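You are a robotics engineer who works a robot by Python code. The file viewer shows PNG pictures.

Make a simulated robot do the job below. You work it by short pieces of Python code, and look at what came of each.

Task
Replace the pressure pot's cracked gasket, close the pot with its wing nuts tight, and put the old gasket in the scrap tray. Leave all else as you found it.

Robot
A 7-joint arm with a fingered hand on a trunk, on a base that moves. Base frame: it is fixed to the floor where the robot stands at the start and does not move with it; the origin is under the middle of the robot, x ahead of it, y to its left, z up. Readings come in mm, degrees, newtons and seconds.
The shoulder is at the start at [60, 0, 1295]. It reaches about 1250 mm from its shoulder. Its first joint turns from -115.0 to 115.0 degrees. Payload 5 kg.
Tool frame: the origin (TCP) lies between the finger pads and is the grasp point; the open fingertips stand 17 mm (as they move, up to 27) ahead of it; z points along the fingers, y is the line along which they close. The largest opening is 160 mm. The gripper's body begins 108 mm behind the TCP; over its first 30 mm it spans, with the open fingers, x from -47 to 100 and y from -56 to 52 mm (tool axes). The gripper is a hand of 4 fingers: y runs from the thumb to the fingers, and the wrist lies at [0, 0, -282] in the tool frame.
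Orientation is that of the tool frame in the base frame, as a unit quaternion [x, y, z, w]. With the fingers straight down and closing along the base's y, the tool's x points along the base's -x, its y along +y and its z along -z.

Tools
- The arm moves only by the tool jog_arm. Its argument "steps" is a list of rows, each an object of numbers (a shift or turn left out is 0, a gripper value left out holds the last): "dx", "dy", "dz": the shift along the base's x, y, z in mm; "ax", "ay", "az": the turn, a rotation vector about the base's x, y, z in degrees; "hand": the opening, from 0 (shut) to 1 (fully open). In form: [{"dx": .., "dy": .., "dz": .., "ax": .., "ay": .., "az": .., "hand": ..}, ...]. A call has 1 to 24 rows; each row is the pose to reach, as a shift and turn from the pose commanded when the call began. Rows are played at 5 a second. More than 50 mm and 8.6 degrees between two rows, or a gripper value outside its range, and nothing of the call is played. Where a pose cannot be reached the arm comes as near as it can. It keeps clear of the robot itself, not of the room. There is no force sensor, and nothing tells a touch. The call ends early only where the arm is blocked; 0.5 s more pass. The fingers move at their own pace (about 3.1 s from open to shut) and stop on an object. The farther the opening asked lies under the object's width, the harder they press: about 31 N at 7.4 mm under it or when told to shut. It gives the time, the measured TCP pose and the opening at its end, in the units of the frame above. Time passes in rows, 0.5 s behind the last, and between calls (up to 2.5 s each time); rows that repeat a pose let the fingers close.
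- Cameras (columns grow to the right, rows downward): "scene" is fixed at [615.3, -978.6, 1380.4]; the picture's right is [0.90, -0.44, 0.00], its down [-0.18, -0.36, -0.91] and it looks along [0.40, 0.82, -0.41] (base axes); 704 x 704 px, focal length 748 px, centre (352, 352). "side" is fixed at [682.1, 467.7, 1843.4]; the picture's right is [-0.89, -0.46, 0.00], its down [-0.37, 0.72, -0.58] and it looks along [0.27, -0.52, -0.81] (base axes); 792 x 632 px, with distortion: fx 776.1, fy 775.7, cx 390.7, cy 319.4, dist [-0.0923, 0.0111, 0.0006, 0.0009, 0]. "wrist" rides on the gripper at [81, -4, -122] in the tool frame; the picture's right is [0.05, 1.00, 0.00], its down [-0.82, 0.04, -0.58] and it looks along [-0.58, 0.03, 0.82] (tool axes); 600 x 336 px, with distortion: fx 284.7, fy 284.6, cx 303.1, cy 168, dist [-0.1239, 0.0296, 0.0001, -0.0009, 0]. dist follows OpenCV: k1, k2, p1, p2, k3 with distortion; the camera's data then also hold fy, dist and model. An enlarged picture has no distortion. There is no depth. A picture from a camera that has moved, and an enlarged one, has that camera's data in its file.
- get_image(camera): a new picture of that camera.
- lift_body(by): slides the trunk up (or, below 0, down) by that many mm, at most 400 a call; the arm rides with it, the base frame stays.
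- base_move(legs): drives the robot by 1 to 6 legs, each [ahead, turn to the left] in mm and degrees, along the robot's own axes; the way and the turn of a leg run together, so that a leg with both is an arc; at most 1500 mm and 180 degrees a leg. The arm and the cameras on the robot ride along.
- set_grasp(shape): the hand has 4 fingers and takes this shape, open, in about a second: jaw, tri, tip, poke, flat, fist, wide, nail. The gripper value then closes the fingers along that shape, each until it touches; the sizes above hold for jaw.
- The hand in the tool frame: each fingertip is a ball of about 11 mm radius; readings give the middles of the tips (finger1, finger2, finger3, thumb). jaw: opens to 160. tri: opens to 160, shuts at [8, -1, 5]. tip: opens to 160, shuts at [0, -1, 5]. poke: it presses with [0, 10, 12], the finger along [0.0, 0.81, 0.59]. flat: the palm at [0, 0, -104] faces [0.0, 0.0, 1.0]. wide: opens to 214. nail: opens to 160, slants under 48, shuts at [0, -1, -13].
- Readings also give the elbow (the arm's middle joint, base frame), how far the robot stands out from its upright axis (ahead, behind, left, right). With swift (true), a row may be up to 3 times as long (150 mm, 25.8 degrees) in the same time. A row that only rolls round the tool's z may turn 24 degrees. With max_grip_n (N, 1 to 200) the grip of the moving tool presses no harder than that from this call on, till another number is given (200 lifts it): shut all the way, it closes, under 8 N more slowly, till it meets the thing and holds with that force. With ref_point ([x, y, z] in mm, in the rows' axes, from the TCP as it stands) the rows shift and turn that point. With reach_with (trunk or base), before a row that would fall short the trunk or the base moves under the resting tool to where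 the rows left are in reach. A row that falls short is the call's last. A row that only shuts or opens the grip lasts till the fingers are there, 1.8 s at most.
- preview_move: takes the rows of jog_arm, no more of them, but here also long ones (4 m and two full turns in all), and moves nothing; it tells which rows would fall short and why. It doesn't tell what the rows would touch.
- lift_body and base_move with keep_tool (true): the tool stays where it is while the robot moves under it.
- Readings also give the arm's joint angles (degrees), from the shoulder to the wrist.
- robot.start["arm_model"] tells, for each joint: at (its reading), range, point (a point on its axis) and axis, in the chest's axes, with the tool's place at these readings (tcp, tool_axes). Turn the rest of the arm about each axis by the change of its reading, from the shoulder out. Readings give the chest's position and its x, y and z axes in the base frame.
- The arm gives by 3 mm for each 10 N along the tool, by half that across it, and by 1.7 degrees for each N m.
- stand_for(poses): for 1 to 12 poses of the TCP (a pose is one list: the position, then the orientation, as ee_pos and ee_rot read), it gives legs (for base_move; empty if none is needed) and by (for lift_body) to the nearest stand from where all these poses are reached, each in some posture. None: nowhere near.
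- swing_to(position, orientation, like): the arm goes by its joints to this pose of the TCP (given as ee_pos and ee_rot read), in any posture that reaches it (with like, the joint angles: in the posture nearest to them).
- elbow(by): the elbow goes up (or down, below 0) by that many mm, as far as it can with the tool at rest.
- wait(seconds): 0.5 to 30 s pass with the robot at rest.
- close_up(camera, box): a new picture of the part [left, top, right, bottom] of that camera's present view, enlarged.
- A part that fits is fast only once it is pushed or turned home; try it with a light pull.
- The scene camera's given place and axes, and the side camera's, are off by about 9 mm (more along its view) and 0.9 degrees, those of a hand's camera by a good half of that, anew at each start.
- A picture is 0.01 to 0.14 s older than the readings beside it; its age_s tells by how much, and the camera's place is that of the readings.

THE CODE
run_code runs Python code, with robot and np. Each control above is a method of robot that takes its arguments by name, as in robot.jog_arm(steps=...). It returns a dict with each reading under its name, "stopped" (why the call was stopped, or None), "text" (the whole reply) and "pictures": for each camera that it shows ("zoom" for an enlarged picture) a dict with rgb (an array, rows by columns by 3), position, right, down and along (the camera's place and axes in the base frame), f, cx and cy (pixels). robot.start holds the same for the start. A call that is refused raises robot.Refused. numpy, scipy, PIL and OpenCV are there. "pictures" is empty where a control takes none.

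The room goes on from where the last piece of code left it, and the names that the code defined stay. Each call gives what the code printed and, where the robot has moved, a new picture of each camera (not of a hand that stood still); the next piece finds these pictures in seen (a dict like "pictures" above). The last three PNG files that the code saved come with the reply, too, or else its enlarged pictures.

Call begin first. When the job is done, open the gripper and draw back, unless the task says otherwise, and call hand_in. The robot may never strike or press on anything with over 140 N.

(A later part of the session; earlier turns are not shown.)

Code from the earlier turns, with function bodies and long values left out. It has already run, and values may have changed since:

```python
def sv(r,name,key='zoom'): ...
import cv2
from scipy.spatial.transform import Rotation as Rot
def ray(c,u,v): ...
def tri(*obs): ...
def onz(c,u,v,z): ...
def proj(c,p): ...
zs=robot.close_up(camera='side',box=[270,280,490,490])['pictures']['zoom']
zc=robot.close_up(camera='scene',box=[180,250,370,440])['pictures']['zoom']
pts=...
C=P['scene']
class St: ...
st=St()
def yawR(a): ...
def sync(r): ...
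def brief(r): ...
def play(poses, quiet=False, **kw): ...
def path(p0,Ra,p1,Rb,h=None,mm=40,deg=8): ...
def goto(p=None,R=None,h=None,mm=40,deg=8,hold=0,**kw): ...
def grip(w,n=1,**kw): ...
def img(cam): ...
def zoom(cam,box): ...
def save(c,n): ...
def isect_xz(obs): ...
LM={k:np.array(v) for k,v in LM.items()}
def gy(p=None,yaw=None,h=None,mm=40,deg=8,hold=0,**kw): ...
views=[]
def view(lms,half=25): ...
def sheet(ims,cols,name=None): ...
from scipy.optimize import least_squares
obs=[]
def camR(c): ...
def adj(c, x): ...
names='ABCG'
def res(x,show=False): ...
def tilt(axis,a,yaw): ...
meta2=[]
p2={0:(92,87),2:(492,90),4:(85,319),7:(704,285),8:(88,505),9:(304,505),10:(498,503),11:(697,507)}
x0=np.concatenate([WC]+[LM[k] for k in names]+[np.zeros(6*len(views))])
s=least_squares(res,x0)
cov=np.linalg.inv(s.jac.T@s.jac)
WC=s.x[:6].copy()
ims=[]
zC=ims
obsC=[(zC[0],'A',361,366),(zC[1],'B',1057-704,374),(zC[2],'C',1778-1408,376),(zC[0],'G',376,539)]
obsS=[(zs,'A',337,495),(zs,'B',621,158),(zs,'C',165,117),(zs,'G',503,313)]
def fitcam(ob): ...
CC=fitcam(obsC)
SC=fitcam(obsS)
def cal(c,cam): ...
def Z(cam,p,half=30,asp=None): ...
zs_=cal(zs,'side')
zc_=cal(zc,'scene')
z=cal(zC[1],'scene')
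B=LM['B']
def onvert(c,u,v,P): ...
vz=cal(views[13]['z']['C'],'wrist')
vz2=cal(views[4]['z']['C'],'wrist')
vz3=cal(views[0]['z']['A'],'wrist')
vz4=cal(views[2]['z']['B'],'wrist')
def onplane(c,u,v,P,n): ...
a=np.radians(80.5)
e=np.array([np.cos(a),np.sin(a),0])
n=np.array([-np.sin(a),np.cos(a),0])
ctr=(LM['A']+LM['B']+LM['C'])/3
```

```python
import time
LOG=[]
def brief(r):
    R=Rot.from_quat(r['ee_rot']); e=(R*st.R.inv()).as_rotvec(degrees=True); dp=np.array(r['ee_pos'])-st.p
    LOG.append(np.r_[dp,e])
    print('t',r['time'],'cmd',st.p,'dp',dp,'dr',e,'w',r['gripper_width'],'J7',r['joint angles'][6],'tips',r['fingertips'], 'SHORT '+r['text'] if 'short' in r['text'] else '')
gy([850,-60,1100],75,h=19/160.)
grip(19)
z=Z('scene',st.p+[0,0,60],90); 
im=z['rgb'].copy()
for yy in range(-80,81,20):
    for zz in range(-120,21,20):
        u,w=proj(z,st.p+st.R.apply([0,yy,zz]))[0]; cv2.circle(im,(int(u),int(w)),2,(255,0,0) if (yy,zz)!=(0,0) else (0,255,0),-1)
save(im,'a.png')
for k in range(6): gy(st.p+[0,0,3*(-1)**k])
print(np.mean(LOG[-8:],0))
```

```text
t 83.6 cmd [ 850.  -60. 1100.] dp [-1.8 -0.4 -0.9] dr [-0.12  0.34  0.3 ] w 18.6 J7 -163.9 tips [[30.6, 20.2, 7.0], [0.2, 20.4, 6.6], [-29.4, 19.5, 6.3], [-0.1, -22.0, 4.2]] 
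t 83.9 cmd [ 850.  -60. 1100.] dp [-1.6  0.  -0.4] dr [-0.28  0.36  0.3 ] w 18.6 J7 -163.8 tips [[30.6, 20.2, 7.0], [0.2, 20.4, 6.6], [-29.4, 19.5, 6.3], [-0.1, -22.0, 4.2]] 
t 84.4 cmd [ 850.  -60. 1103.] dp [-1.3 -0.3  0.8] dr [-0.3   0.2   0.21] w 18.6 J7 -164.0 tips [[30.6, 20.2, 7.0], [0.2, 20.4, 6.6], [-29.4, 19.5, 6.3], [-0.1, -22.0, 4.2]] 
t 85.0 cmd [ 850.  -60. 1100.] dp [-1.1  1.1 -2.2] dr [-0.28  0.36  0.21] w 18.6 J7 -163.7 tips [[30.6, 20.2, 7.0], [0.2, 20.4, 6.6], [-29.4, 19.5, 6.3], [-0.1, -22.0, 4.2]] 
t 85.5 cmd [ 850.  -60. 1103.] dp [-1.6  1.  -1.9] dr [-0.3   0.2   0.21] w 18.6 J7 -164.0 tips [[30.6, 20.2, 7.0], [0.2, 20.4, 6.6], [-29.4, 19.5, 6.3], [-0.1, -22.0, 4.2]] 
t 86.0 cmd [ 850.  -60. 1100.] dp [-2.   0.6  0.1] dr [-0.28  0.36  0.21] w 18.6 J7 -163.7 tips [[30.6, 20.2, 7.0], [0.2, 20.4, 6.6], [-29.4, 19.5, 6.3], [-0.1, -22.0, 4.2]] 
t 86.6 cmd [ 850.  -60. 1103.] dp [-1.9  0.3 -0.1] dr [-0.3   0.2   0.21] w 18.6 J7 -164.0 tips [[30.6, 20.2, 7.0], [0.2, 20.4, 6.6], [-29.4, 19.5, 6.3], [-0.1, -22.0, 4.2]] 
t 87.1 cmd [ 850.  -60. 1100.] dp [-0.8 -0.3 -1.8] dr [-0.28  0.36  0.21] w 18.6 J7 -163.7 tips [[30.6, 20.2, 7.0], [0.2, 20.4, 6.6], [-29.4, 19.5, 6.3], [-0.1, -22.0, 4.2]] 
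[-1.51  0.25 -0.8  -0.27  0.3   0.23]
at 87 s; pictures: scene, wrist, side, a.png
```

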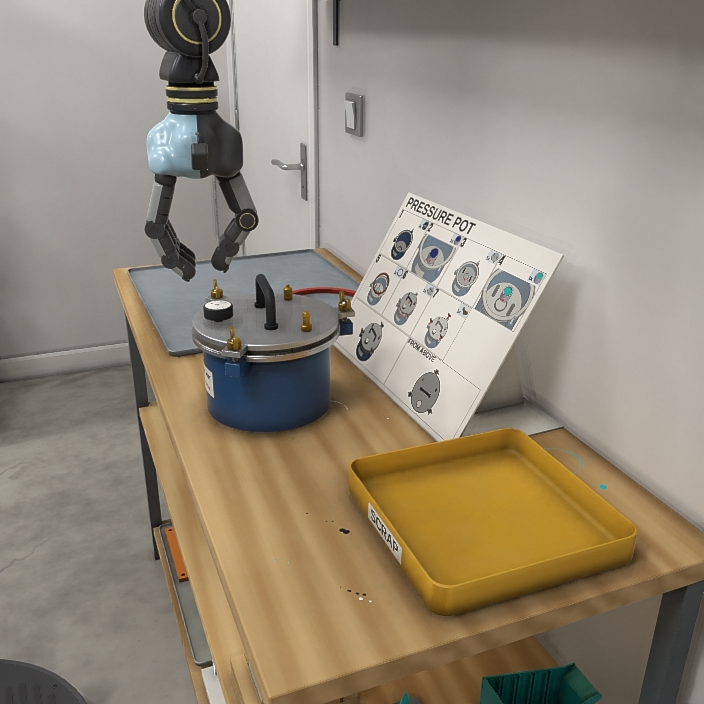

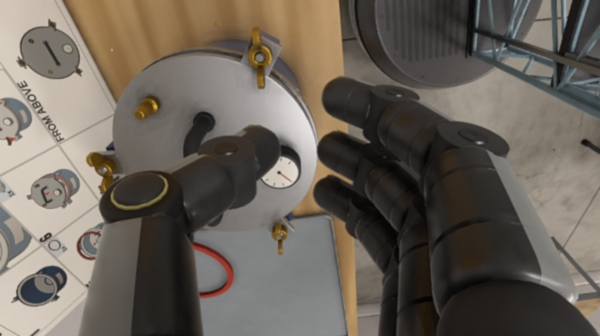

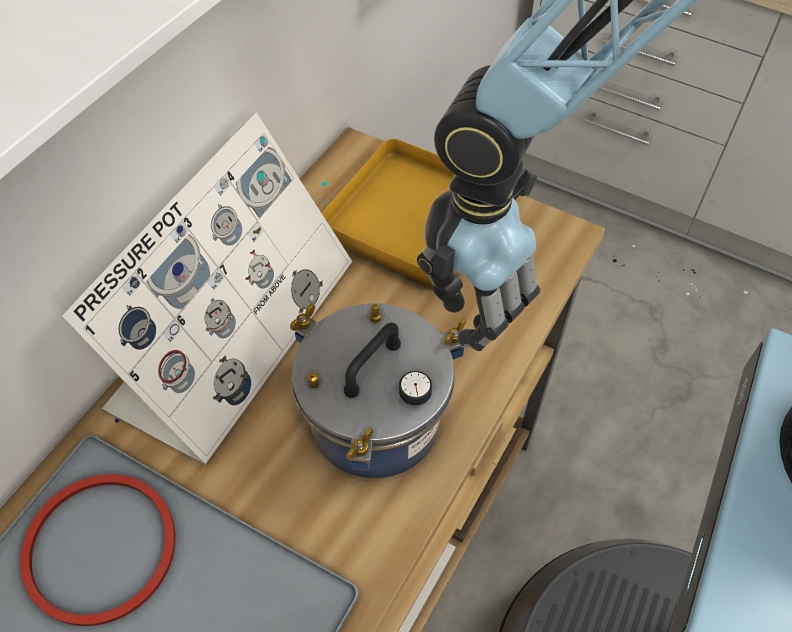

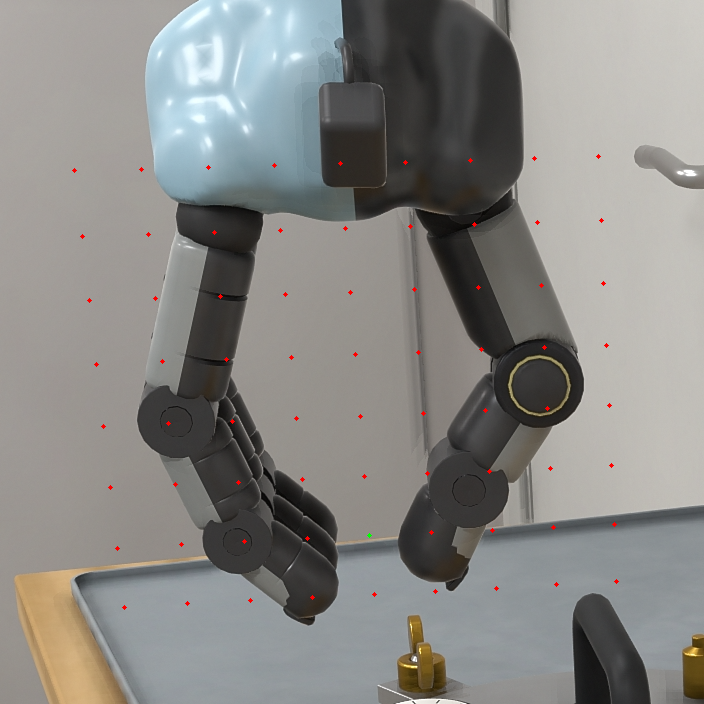

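```python
m=np.mean(LOG[-8:],0); st.p=st.p+m[:3]-[0,0,0.3]; st.R=Rot.from_rotvec(m[3:],degrees=True)*st.R
COFF=np.array([0,-0.9,0])
def tcp(c,z,yaw): return np.array([c[0],c[1],z])-yawR(yaw).apply(COFF)
B=LM['B']
gy(tcp(B,1070,-99),-99,h=26/160.)
gy(tcp(B,1030,-99),mm=20)
z1=Z('wrist',B,60); 
gy(tcp(B,1007,-99),mm=8)
z2=Z('wrist',B,60); z3=Z('scene',B,45)
sheet([z1['rgb'],z2['rgb']],2,'a.png'); save(z3,'b.png')
```

```text
t 92.2 cmd [ 875.29  -92.19 1070.  ] dp [ 0.21 -0.51  2.  ] dr [-0.09 -0.07 -0.08] w 25.0 J7 -22.2 tips [[30.5, 24.2, 6.3], [-0.3, 23.6, 7.4], [-29.8, 22.6, 6.0], [-0.3, -26.5, 3.7]] 
t 93.2 cmd [ 875.29  -92.19 1030.  ] dp [-0.59 -0.01  1.9 ] dr [-0.09 -0.07 -0.17] w 25.5 J7 -25.7 tips [[30.5, 24.2, 6.3], [-0.3, 23.6, 7.4], [-29.8, 22.6, 6.0], [-0.3, -26.5, 3.7]] 
t 94.1 cmd [ 875.29  -92.19 1007.  ] dp [ 0.71  0.19 -0.5 ] dr [-0.09 -0.07 -0.17] w 25.5 J7 -27.5 tips [[30.5, 24.2, 6.3], [-0.3, 23.6, 7.4], [-29.8, 22.6, 6.0], [-0.3, -26.5, 3.7]]
at 94 s; pictures: scene, wrist, side, a.png, b.png
```

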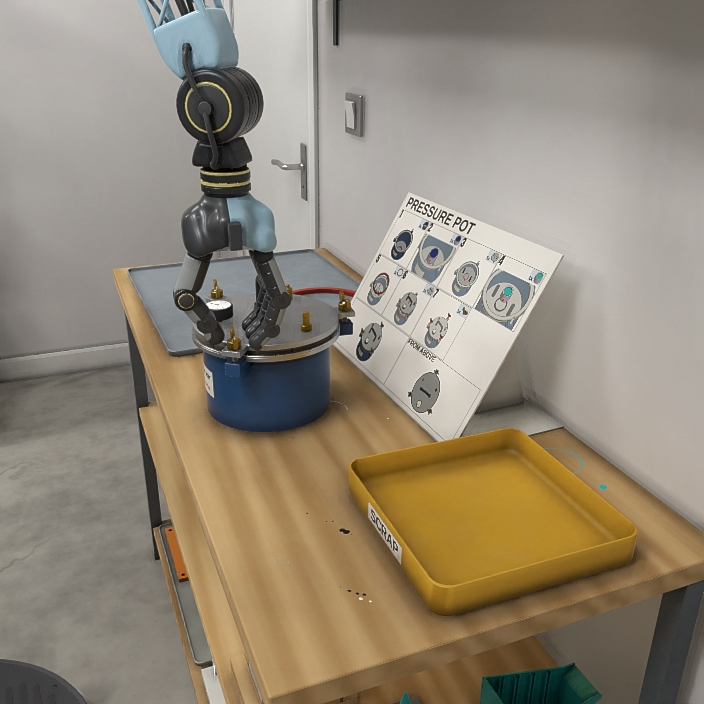

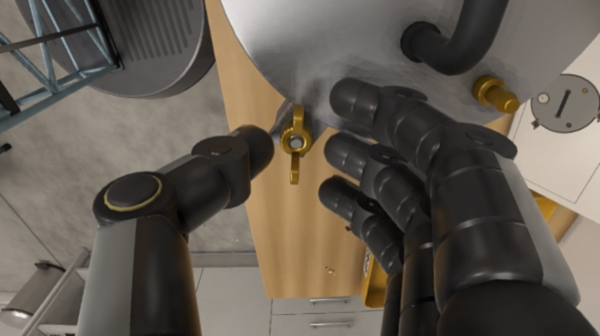

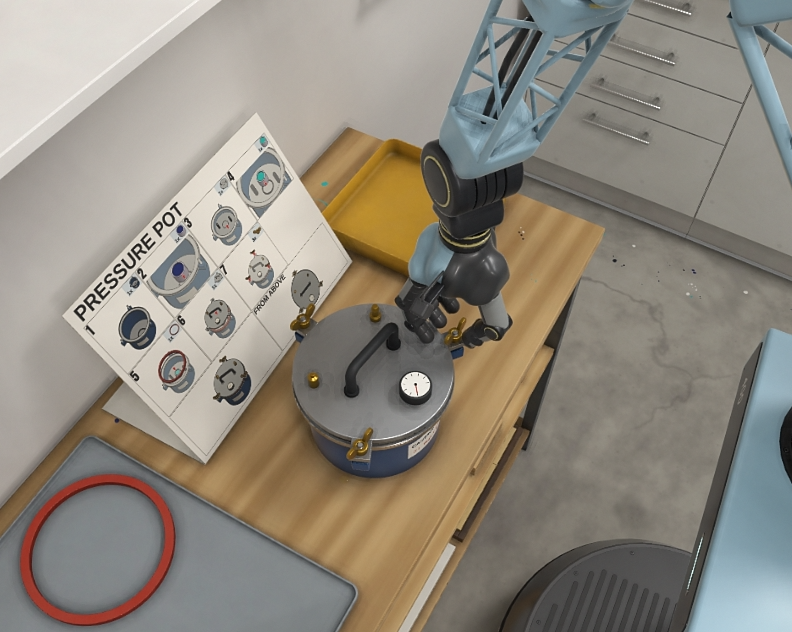

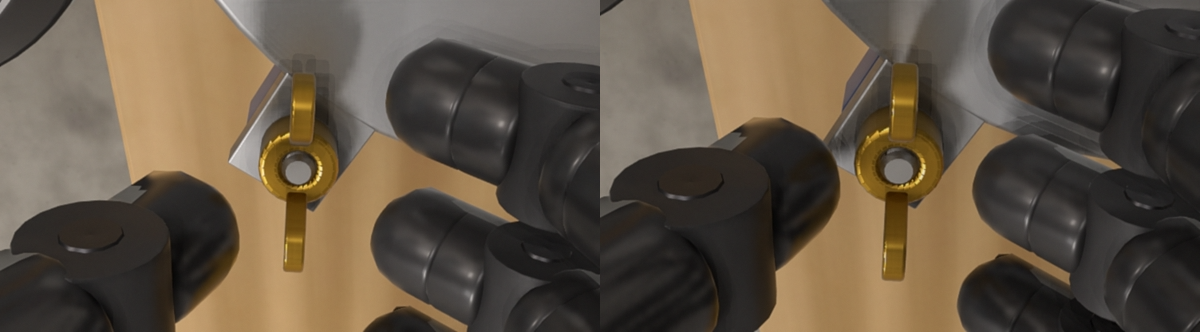

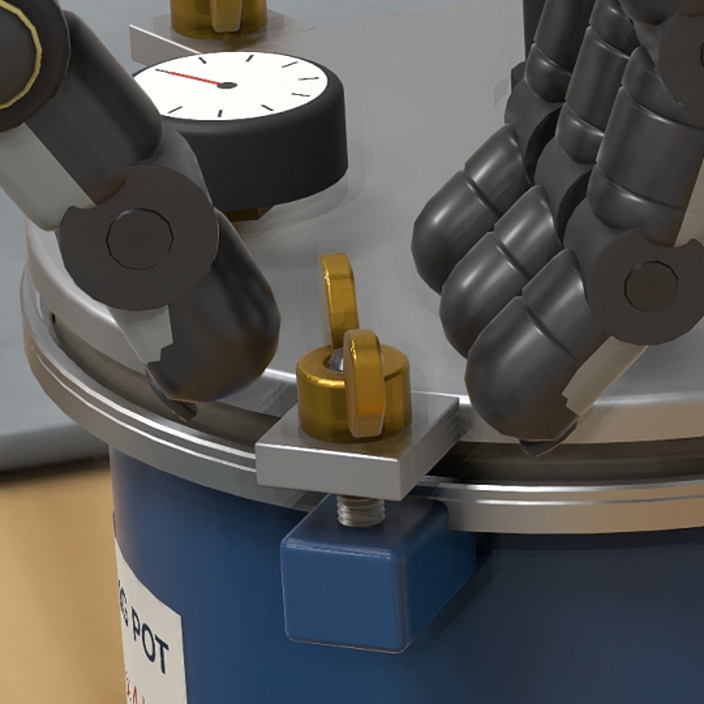

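```python
gy(tcp(B,1006,-99),h=19/160.,hold=2)
def turn(c,z,yaw,deg=8,h=None,quiet=False,hold=0,**kw):
    # roll about the pinch centre, z going linearly
    n=max(1,int(np.ceil(abs(yaw-st.yaw)/deg))); y0=st.yaw; z0=st.p[2]
    ps=[(tcp(c,z0+(z-z0)*k/n,y0+(yaw-y0)*k/n),yawR(y0+(yaw-y0)*k/n),h) for k in range(1,n+1)]
    ps+=[ps[-1]]*hold
    m=max(1,min(24,int(175/max(1e-6,abs(yaw-y0)/n))))
    for i in range(0,len(ps),m):
        r=play(ps[i:i+m],quiet=True,**kw)
        if r['stopped']:
            st.yaw=y0+(yaw-y0)*min(1,(i+m)/n); e=(st.R*yawR(st.yaw).inv()).as_rotvec(degrees=True)[2]; st.yaw+=e; return r
    st.yaw=yaw
    if not quiet: brief(r)
    return r
ims=[]
for y in [-65,-57,-50,-44,-38]:
    turn(B,1006,y,deg=6)
    if y in(-57,-50,-44,-38): ims.append(Z('wrist',B,60)['rgb'])
sheet(ims,2,'a.png'); save(Z('scene',B,45),'b.png')
```

```text
t 95.2 cmd [ 875.29  -92.19 1006.  ] dp [-0.59  0.19  0.3 ] dr [-0.09 -0.07 -0.17] w 18.8 J7 -27.6 tips [[29.9, 18.8, 5.4], [0.3, 18.9, 5.7], [-29.9, 18.5, 6.1], [-0.7, -20.2, 3.6]] 
t 96.9 cmd [ 875.21  -91.67 1006.  ] dp [ 1.49 -0.03 -0.1 ] dr [-0.22 -0.13 -0.09] w 18.9 J7 -50.2 tips [[29.3, 19.9, 5.4], [-0.8, 20.0, 5.8], [-30.5, 19.9, 6.6], [0.0, -21.9, 4.3]] 
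t 97.7 cmd [ 875.15  -91.56 1006.  ] dp [ 0.35  0.06 -0.1 ] dr [-0.01 -0.26 -0.13] w 19.0 J7 -55.5 tips [[29.3, 19.9, 5.4], [-0.8, 20.0, 5.8], [-30.5, 19.9, 6.6], [0.0, -21.9, 4.3]] 
t 98.5 cmd [ 875.09  -91.47 1006.  ] dp [-1.09 -0.73 -0.6 ] dr [-0.15 -0.06 -0.05] w 19.2 J7 -61.5 tips [[29.3, 19.9, 5.4], [-0.8, 20.0, 5.8], [-30.5, 19.9, 6.6], [0.0, -21.9, 4.3]] 
t 99.1 cmd [ 875.02  -91.4  1006.  ] dp [-1.52 -0.3  -0.5 ] dr [-0.26 -0.02 -0.31] w 19.4 J7 -65.2 tips [[29.3, 19.9, 5.4], [-0.8, 20.0, 5.8], [-30.5, 19.9, 6.6], [-0.2, -23.3, 3.5]] 
t 99.7 cmd [ 874.95  -91.34 1006.  ] dp [-3.25  0.54  0.4 ] dr [-0.11  0.04 -0.68] w 20.0 J7 -68.6 tips [[29.3, 19.9, 5.4], [-0.3, 20.7, 6.2], [-30.5, 19.9, 6.6], [-0.2, -23.3, 3.5]]
at 100 s; pictures: scene, wrist, side, a.png, b.png
```

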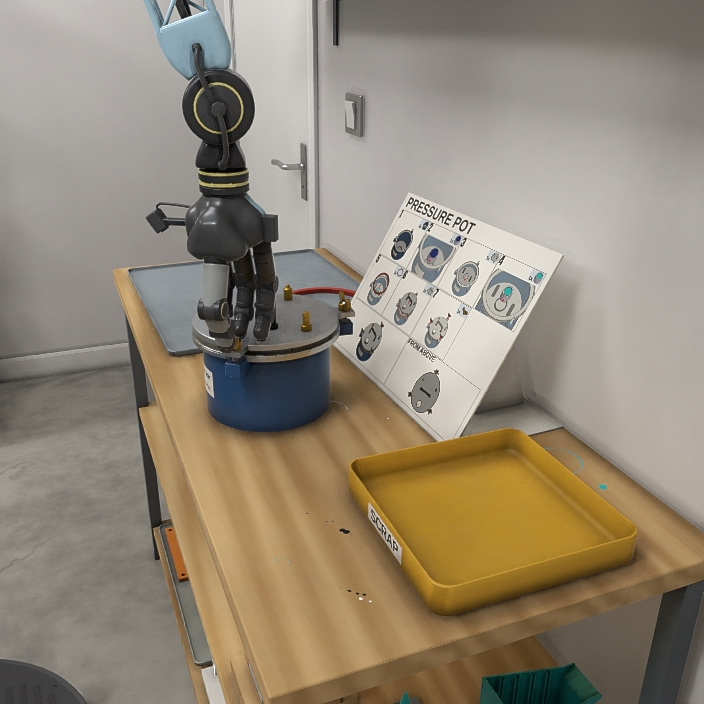

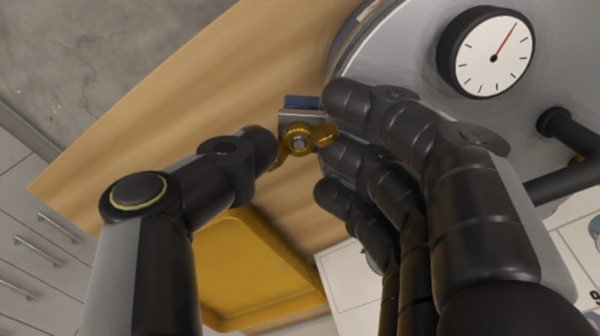

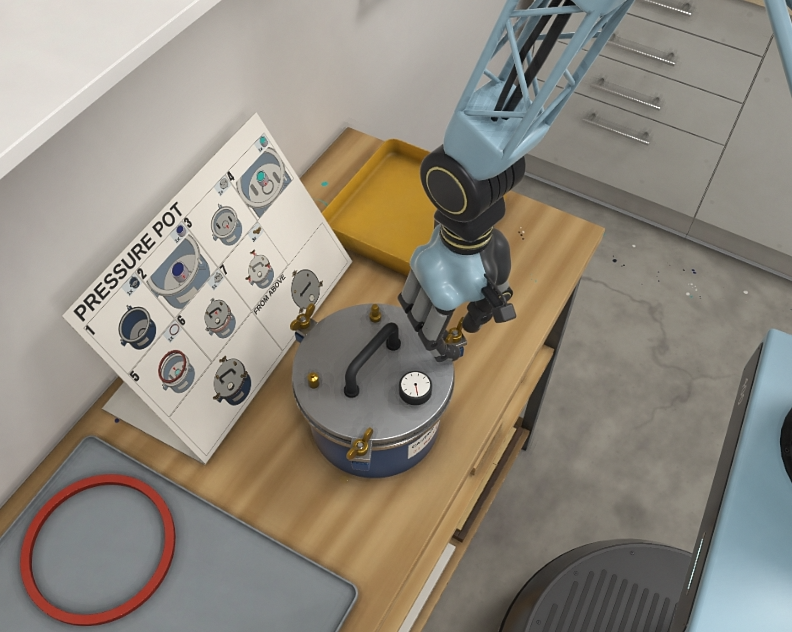

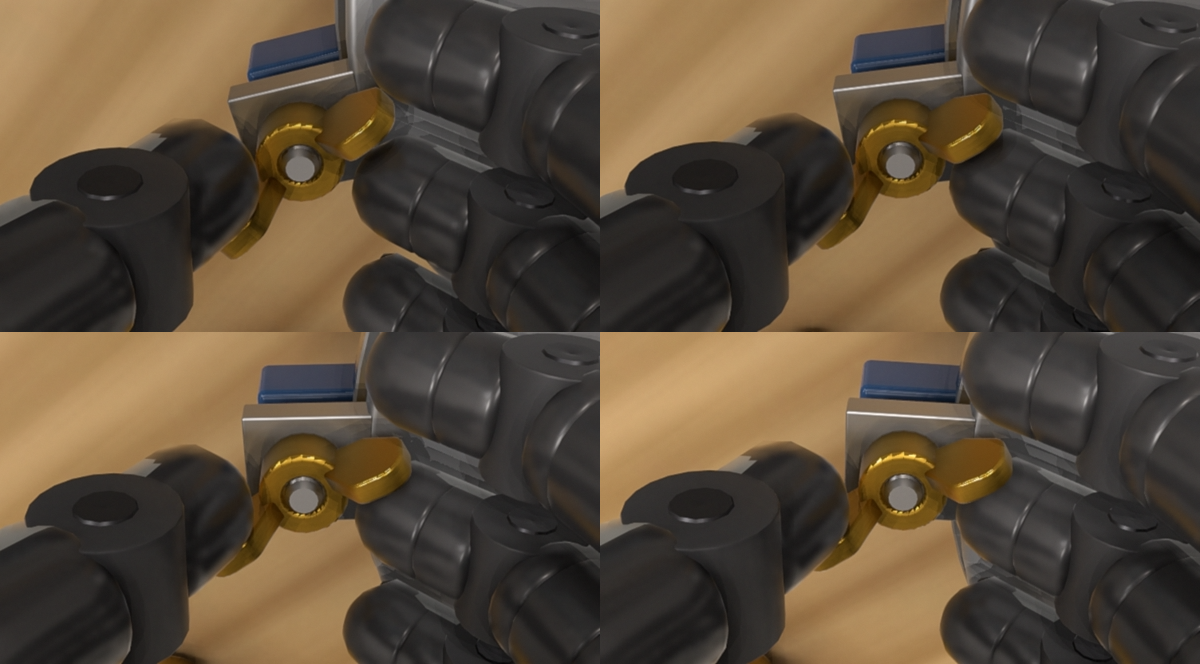

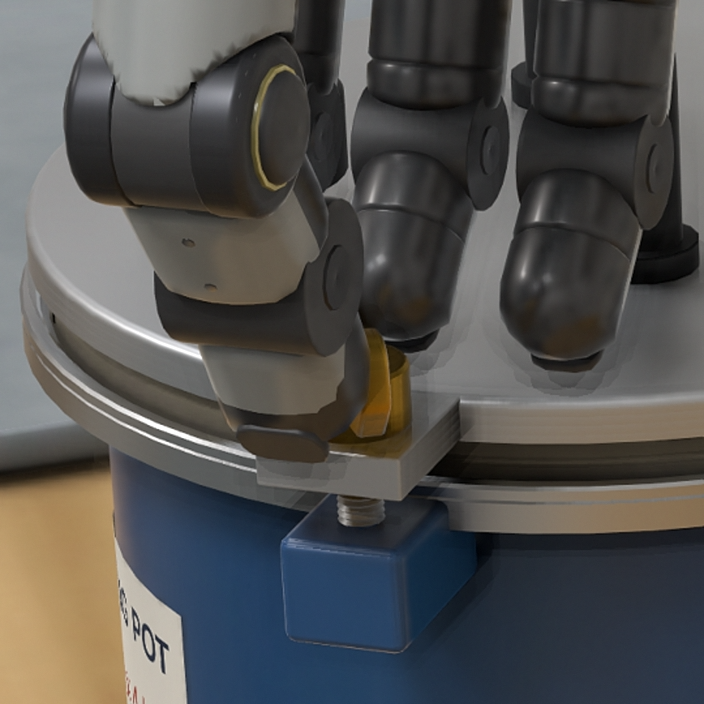

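```python
ims=[];ims2=[]
for y in [-33,-28,-20,-5]:
    r=turn(B,1006,y,deg=5)
    ims.append(Z('wrist',B,60)['rgb']); ims2.append(cv2.resize(Z('scene',B,45)['rgb'],(400,400)))
    if LOG[-1][5]<-2.0: break
sheet(ims,2,'a.png'); sheet(ims2,2,'b.png');
```

```text
t 100.3 cmd [ 874.89  -91.3  1006.  ] dp [-3.19  0.5   0.5 ] dr [ 0.    0.   -0.61] w 19.5 J7 -72.2 tips [[29.3, 19.9, 5.4], [-0.2, 20.5, 6.8], [-30.5, 19.9, 6.6], [-0.2, -23.3, 3.5]] 
t 101.1 cmd [ 874.82  -91.26 1006.  ] dp [-3.22  0.26  0.5 ] dr [ 0.    0.   -0.71] w 19.2 J7 -75.5 tips [[29.3, 19.9, 5.4], [-0.2, 20.5, 6.8], [-30.5, 19.9, 6.6], [-0.2, -23.3, 3.5]] 
t 102.0 cmd [ 874.71  -91.2  1006.  ] dp [-2.51  0.    0.  ] dr [ 0.09 -0.13 -0.39] w 19.1 J7 -80.8 tips [[29.3, 19.9, 5.4], [-0.2, 18.1, 5.1], [-30.5, 19.9, 6.6], [-0.4, -21.4, 2.2]] 
t 103.2 cmd [ 874.48  -91.15 1006.  ] dp [-0.88  0.45  0.6 ] dr [ 0.    0.   -0.16] w 18.3 J7 -90.5 tips [[29.3, 19.9, 5.4], [-1.0, 20.0, 6.3], [-30.5, 19.9, 6.6], [0.2, -22.2, 4.2]]
at 103 s; pictures: scene, wrist, side, a.png, b.png
```

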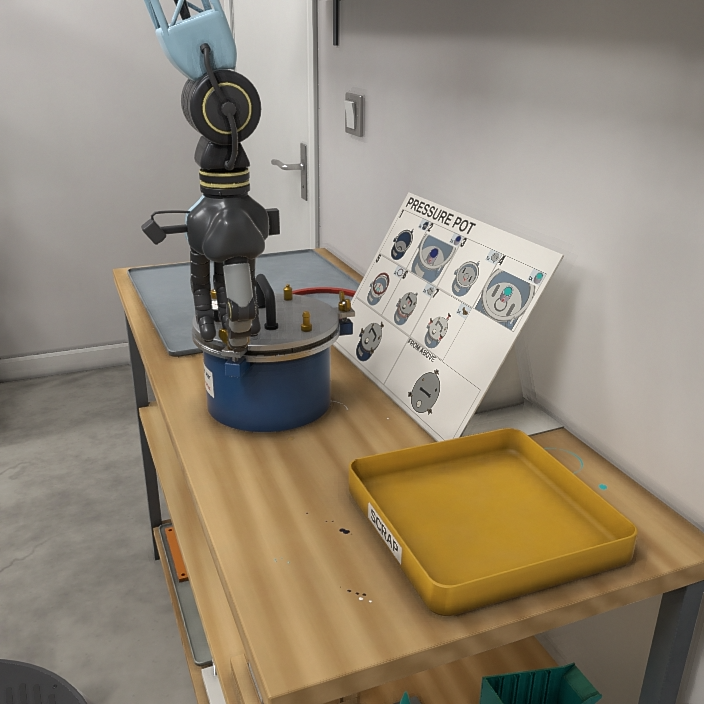

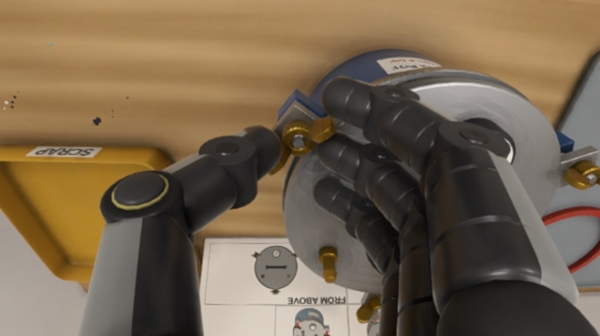

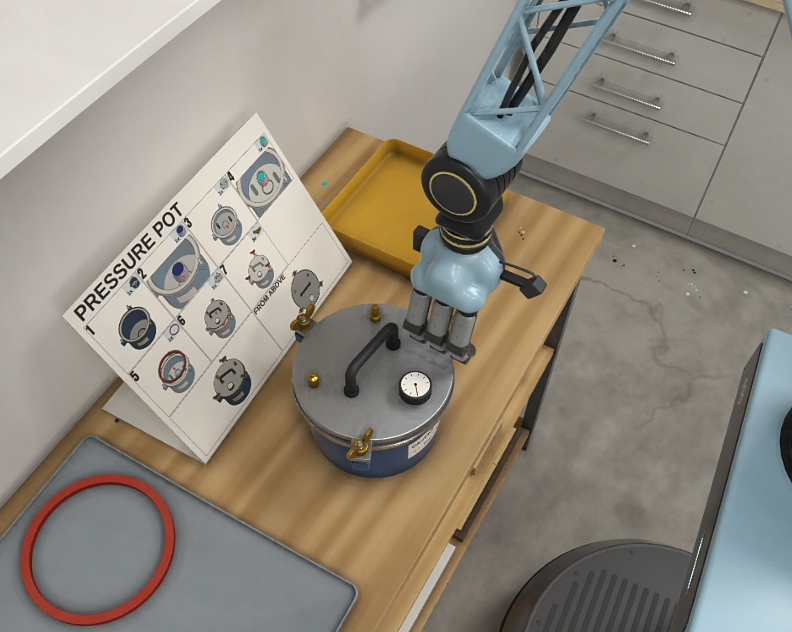

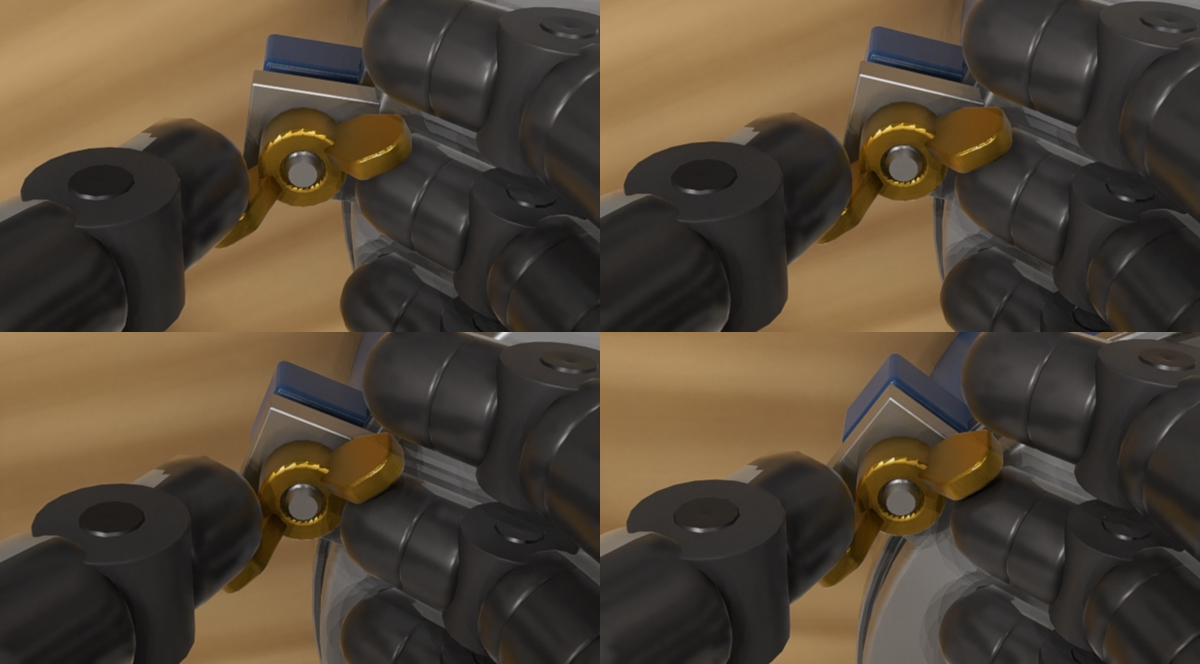

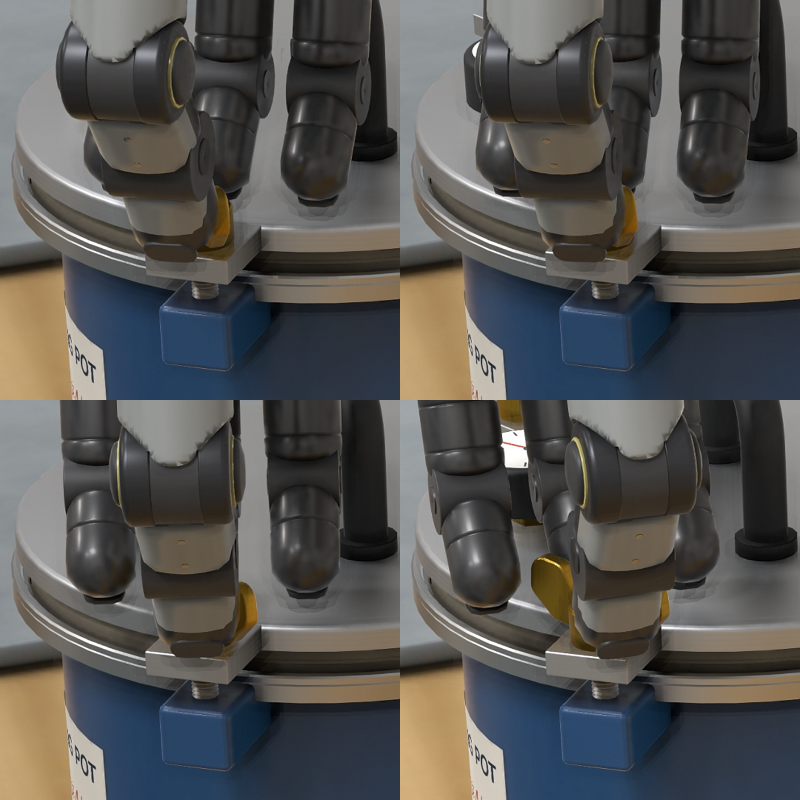

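```python
t0=time.time()
def brief(r):
    R=Rot.from_quat(r['ee_rot']); e=(R*st.R.inv()).as_rotvec(degrees=True); dp=np.array(r['ee_pos'])-st.p
    LOG.append(np.r_[dp,e]); T=r['fingertips']
    print('t',r['time'],'cmd',st.p.round(1),'yaw',round(st.yaw,1),'dp',dp.round(1),'dr',e.round(1),'w',r['gripper_width'],'J7',r['joint angles'][6],'f2',T[1],'th',T[3], 'SHORT '+r['text'] if 'short' in r['text'] else '')
turn(B,1006,40)
turn(B,1006,20,h=23/160.)
gy(tcp(B,1032,20),mm=15)
za=Z('scene',B,30); wa=Z('wrist',B,40)
turn(B,1032,-160)
gy(tcp(B,1007,-160),mm=10)
turn(B,1007,-150,h=19/160.)
turn(B,1008,40)
turn(B,1008,20,h=23/160.)
gy(tcp(B,1034,20),mm=15)
turn(B,1034,-99)
zb=Z('scene',B,30); wb=Z('wrist',B,40)
sheet([za['rgb'],zb['rgb']],2,'a.png'); sheet([wa['rgb'],wb['rgb']],2,'b.png')
print(time.time()-t0)
```

```text
t 104.8 cmd [ 873.8  -91.4 1006. ] yaw 40 dp [ 1.4 -1.1  1.3] dr [-0.1 -0.1 -0.2] w 18.7 J7 -122.2 f2 [-0.1, 20.6, 4.8] th [0.2, -22.2, 4.2] 
t 105.8 cmd [ 874.1  -91.2 1006. ] yaw 20 dp [-0.3 -0.1 -0.3] dr [ 0.1 -0.1 -0.4] w 23.0 J7 -108.3 f2 [0.7, 21.8, 5.9] th [0.1, -24.7, 4.1] 
t 106.6 cmd [ 874.1  -91.2 1032. ] yaw 20 dp [-0.2 -1.   0.5] dr [ 0.1 -0.1 -0.2] w 22.6 J7 -109.3 f2 [0.7, 21.8, 5.9] th [0.1, -24.7, 4.1] 
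t 112.2 cmd [ 874.7  -92.9 1032. ] yaw -160 dp [-0.8  0.7  0.4] dr [-0.4  0.2 -0.3] w 22.6 J7 23.8 f2 [0.7, 21.8, 5.9] th [0.1, -24.7, 4.1] 
t 113.2 cmd [ 874.7  -92.9 1007. ] yaw -160 dp [0.8 0.6 0.6] dr [-0.4  0.2 -0.1] w 22.6 J7 20.1 f2 [0.7, 21.8, 5.9] th [0.1, -24.7, 4.1] 
t 114.1 cmd [ 874.8  -92.8 1007. ] yaw -150 dp [0.3 1.2 0.9] dr [-0.2 -0.1  0.1] w 17.7 J7 12.3 f2 [0.3, 19.1, 6.5] th [0.0, -21.0, 3.1] 
t 119.9 cmd [ 873.8  -91.4 1008. ] yaw 40 dp [-1.1 -0.6  0. ] dr [ 0.1 -0.1 -0.1] w 18.0 J7 -117.3 f2 [0.3, 21.2, 5.5] th [-0.3, -23.3, 3.9] 
t 120.8 cmd [ 874.1  -91.2 1008. ] yaw 20 dp [0.  1.2 0.8] dr [ 0.1 -0.1 -0.2] w 20.1 J7 -103.4 f2 [0.2, 21.3, 6.6] th [0.1, -23.4, 4.9] 
t 121.7 cmd [ 874.1  -91.2 1034. ] yaw 20 dp [-0.7  0.5  0. ] dr [ 0.1 -0.1 -0.2] w 23.4 J7 -106.0 f2 [0.2, 21.3, 6.6] th [-0.5, -23.2, 4.5] 
t 125.1 cmd [ 875.3  -92.2 1034. ] yaw -99 dp [ 0.  -0.9  1.6] dr [-0.  -0.3 -0.3] w 23.5 J7 -20.3 f2 [0.2, 21.3, 6.6] th [-0.5, -23.2, 4.5] 
37.06381869316101
at 125 s; pictures: scene, wrist, side, a.png, b.png
```

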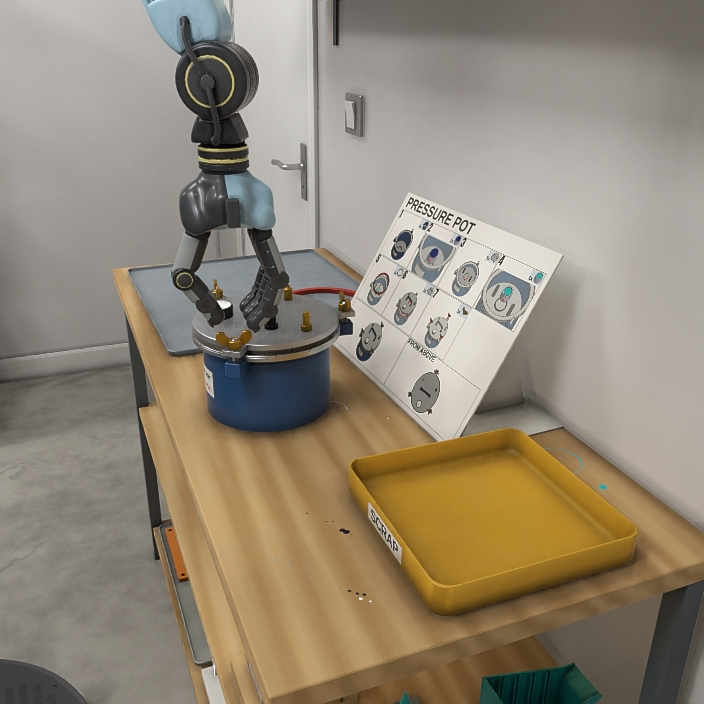

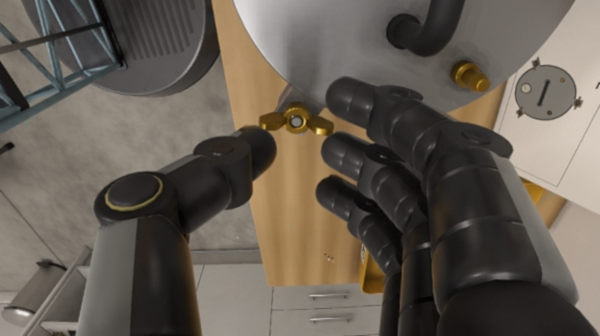

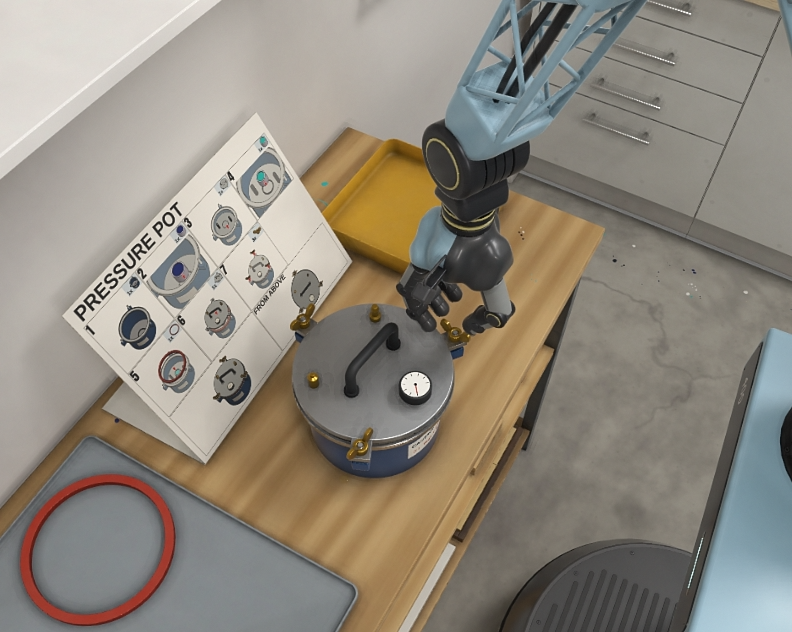

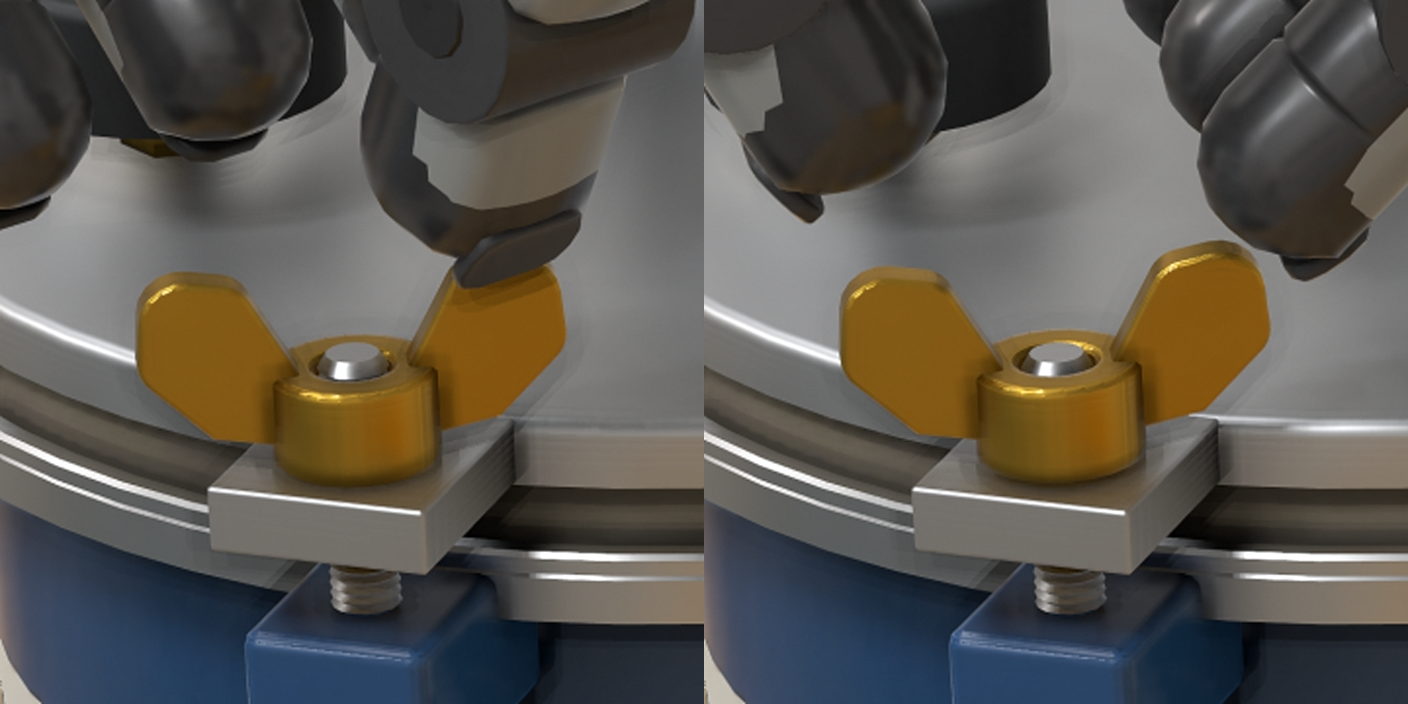

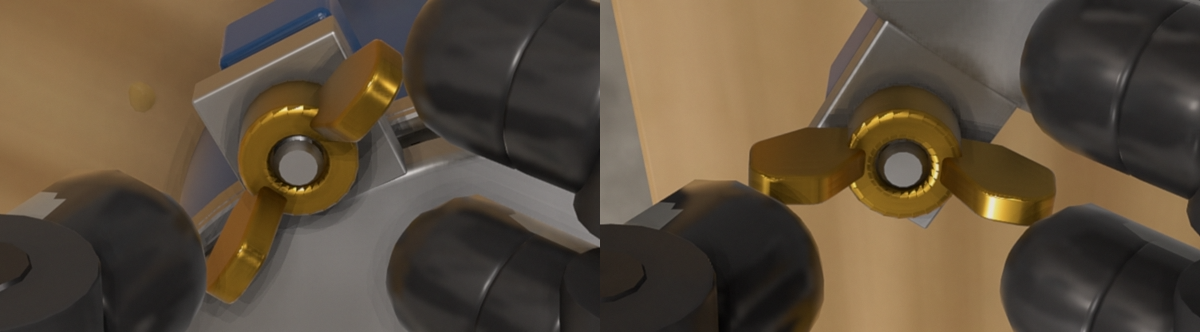

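```python
def rollpath(p,y0,y1,deg=20,h=None):
    n=max(1,int(np.ceil(abs(y1-y0)/deg-1e-9))); return [(np.array(p,float),yawR(y0+(y1-y0)*k/n),h) for k in range(1,n+1)]
def stroke(c,z,ye,sgn,dz=0.6,up=25,deg=20,w=21):
    # starts and ends lifted, at the middle yaw; drives the nut half a turn, ending the drive at yaw ye (sgn +1: anticlockwise)
    h=w/160.; ys=ye-sgn*205; ym=ye-sgn*100
    hi=np.array([c[0],c[1],z+up]); lo=np.array([c[0],c[1],z+max(0,dz)*0.5]); hi2=hi+[0,0,dz]
    assert abs(st.yaw-ym)<1e-6
    ps=[(hi,yawR(ym),h)]+rollpath(hi,ym,ys,deg,h)+[(hi,yawR(ys),h),((hi+lo)/2,yawR(ys),h),(lo,yawR(ys),h),(lo,yawR(ys),h)]+rollpath(lo,ys,ye,deg,h)
    r=play(ps,quiet=True)
    if r['stopped']: return r
    st.yaw=ye
    e=(Rot.from_quat(r['ee_rot'])*st.R.inv()).as_rotvec(degrees=True); dp=np.array(r['ee_pos'])-st.p
    yb=ye-sgn*25
    ps=rollpath(lo,ye,yb,deg,h)+[((hi2+lo)/2,yawR(yb),h),(hi2,yawR(yb),h),(hi2,yawR(yb),h)]+rollpath(hi2,yb,ym,deg,h)
    r2=play(ps,quiet=True)
    if r2['stopped']: return r2
    st.yaw=ym
    print('z',round(z,1),'end dp',dp.round(1),'dr',e.round(1),'w',r['gripper_width'],'J7',r['joint angles'][6])
    return r2
t0=time.time()
rise={'B':1.0}
gy([B[0],B[1],1033],-56,h=21/160.)
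ims=[]
for i in range(4):
    r=stroke(B,1007+rise['B'],44,+1); rise['B']+=0.625
    if r['stopped']: break
    if i%2: ims.append(Z('scene',B,30)['rgb'])
sheet(ims,2,'a.png'); print(time.time()-t0,rise)
```

```text
t 126.7 cmd [ 874.4  -92.1 1033. ] yaw -56 dp [1.2 0.8 0.4] dr [-0.  -0.5  0.1] w 20.5 J7 -51.1 f2 [0.2, 20.6, 5.0] th [0.2, -22.6, 4.1] 
z 1008.0 end dp [0.  0.4 0.9] dr [-0.2 -0.1  0. ] w 22.4 J7 -116.3
z 1008.6 end dp [-0.1 -0.2  0.7] dr [-0.1 -0.1  0.3] w 22.2 J7 -113.0
z 1009.2 end dp [0.4 0.6 1.2] dr [-0.2 -0.2 -0.1] w 20.5 J7 -109.7
z 1009.9 end dp [-0.5 -0.   2.1] dr [ 0.  -0.1  0.2] w 21.4 J7 -106.8
75.51301598548889 {'B': 3.5}
at 156 s; pictures: scene, wrist, side, a.png
```

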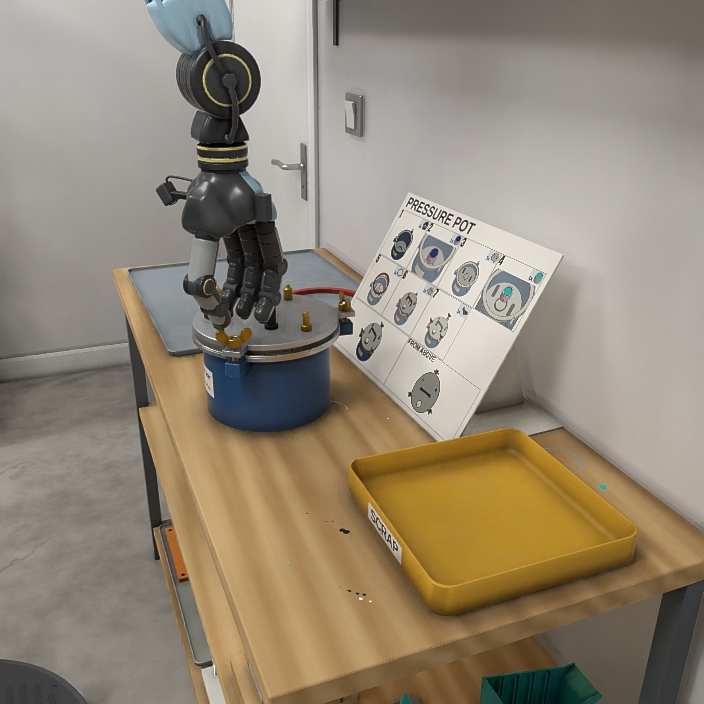

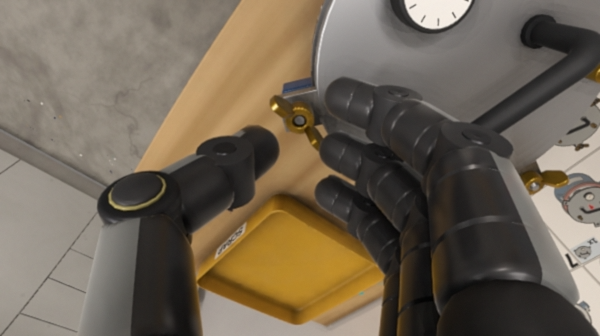

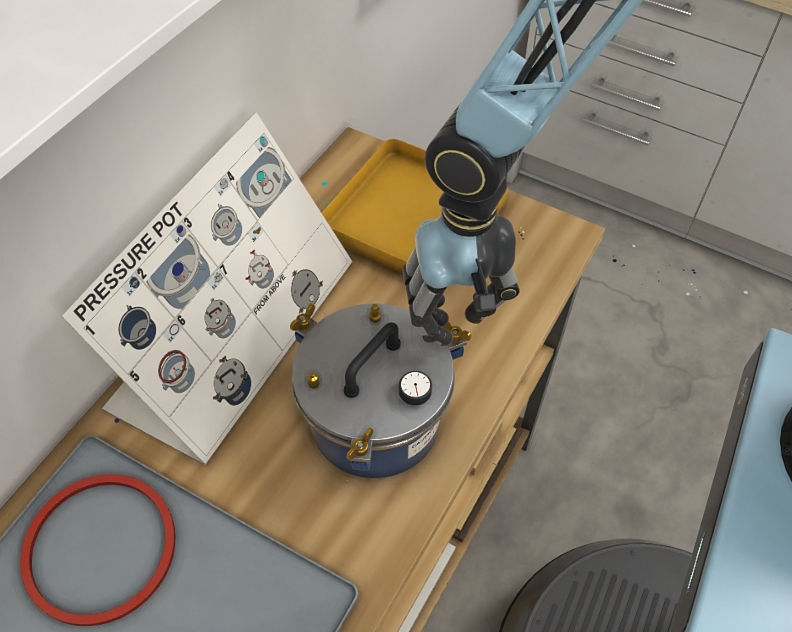

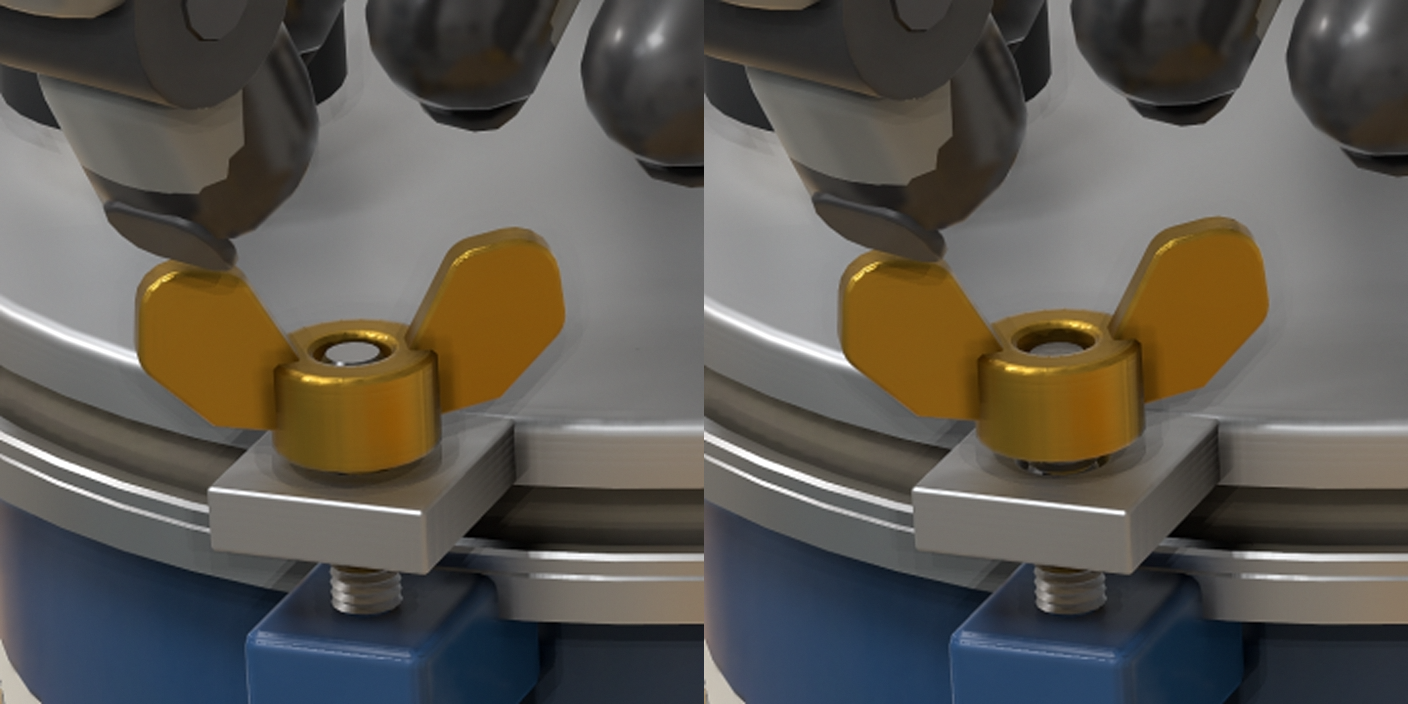

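```python
t0=time.time();ims=[]
for i in range(4):
    r=stroke(B,1007+rise['B'],44,+1); rise['B']+=0.625
    if r['stopped']: break
    ims.append(Z('scene',B,30)['rgb'][150:600,100:620])
sheet(ims,2,'a.png'); print(time.time()-t0,rise,r['elbow'],r['joint angles'])
```

```text
z 1010.5 end dp [-0.2  0.6  0. ] dr [0.  0.  0.4] w 21.1 J7 -103.8
z 1011.1 end dp [-0.2 -0.1  0.4] dr [-0.1 -0.3  0.3] w 21.1 J7 -100.5
z 1011.8 end dp [ 0.  -0.2  1. ] dr [0. 0. 0.] w 21.1 J7 -98.4
z 1012.4 end dp [-1.2 -0.3  0.3] dr [ 0.1 -0.2  0.2] w 21.1 J7 -96.3
49.779003858566284 {'B': 6.0} [649.7, -118.9, 1725.7] [31.4, 26.3, 22.5, 133.3, -24.9, 23.9, -21.3]
at 184 s; pictures: scene, wrist, side, a.png
```

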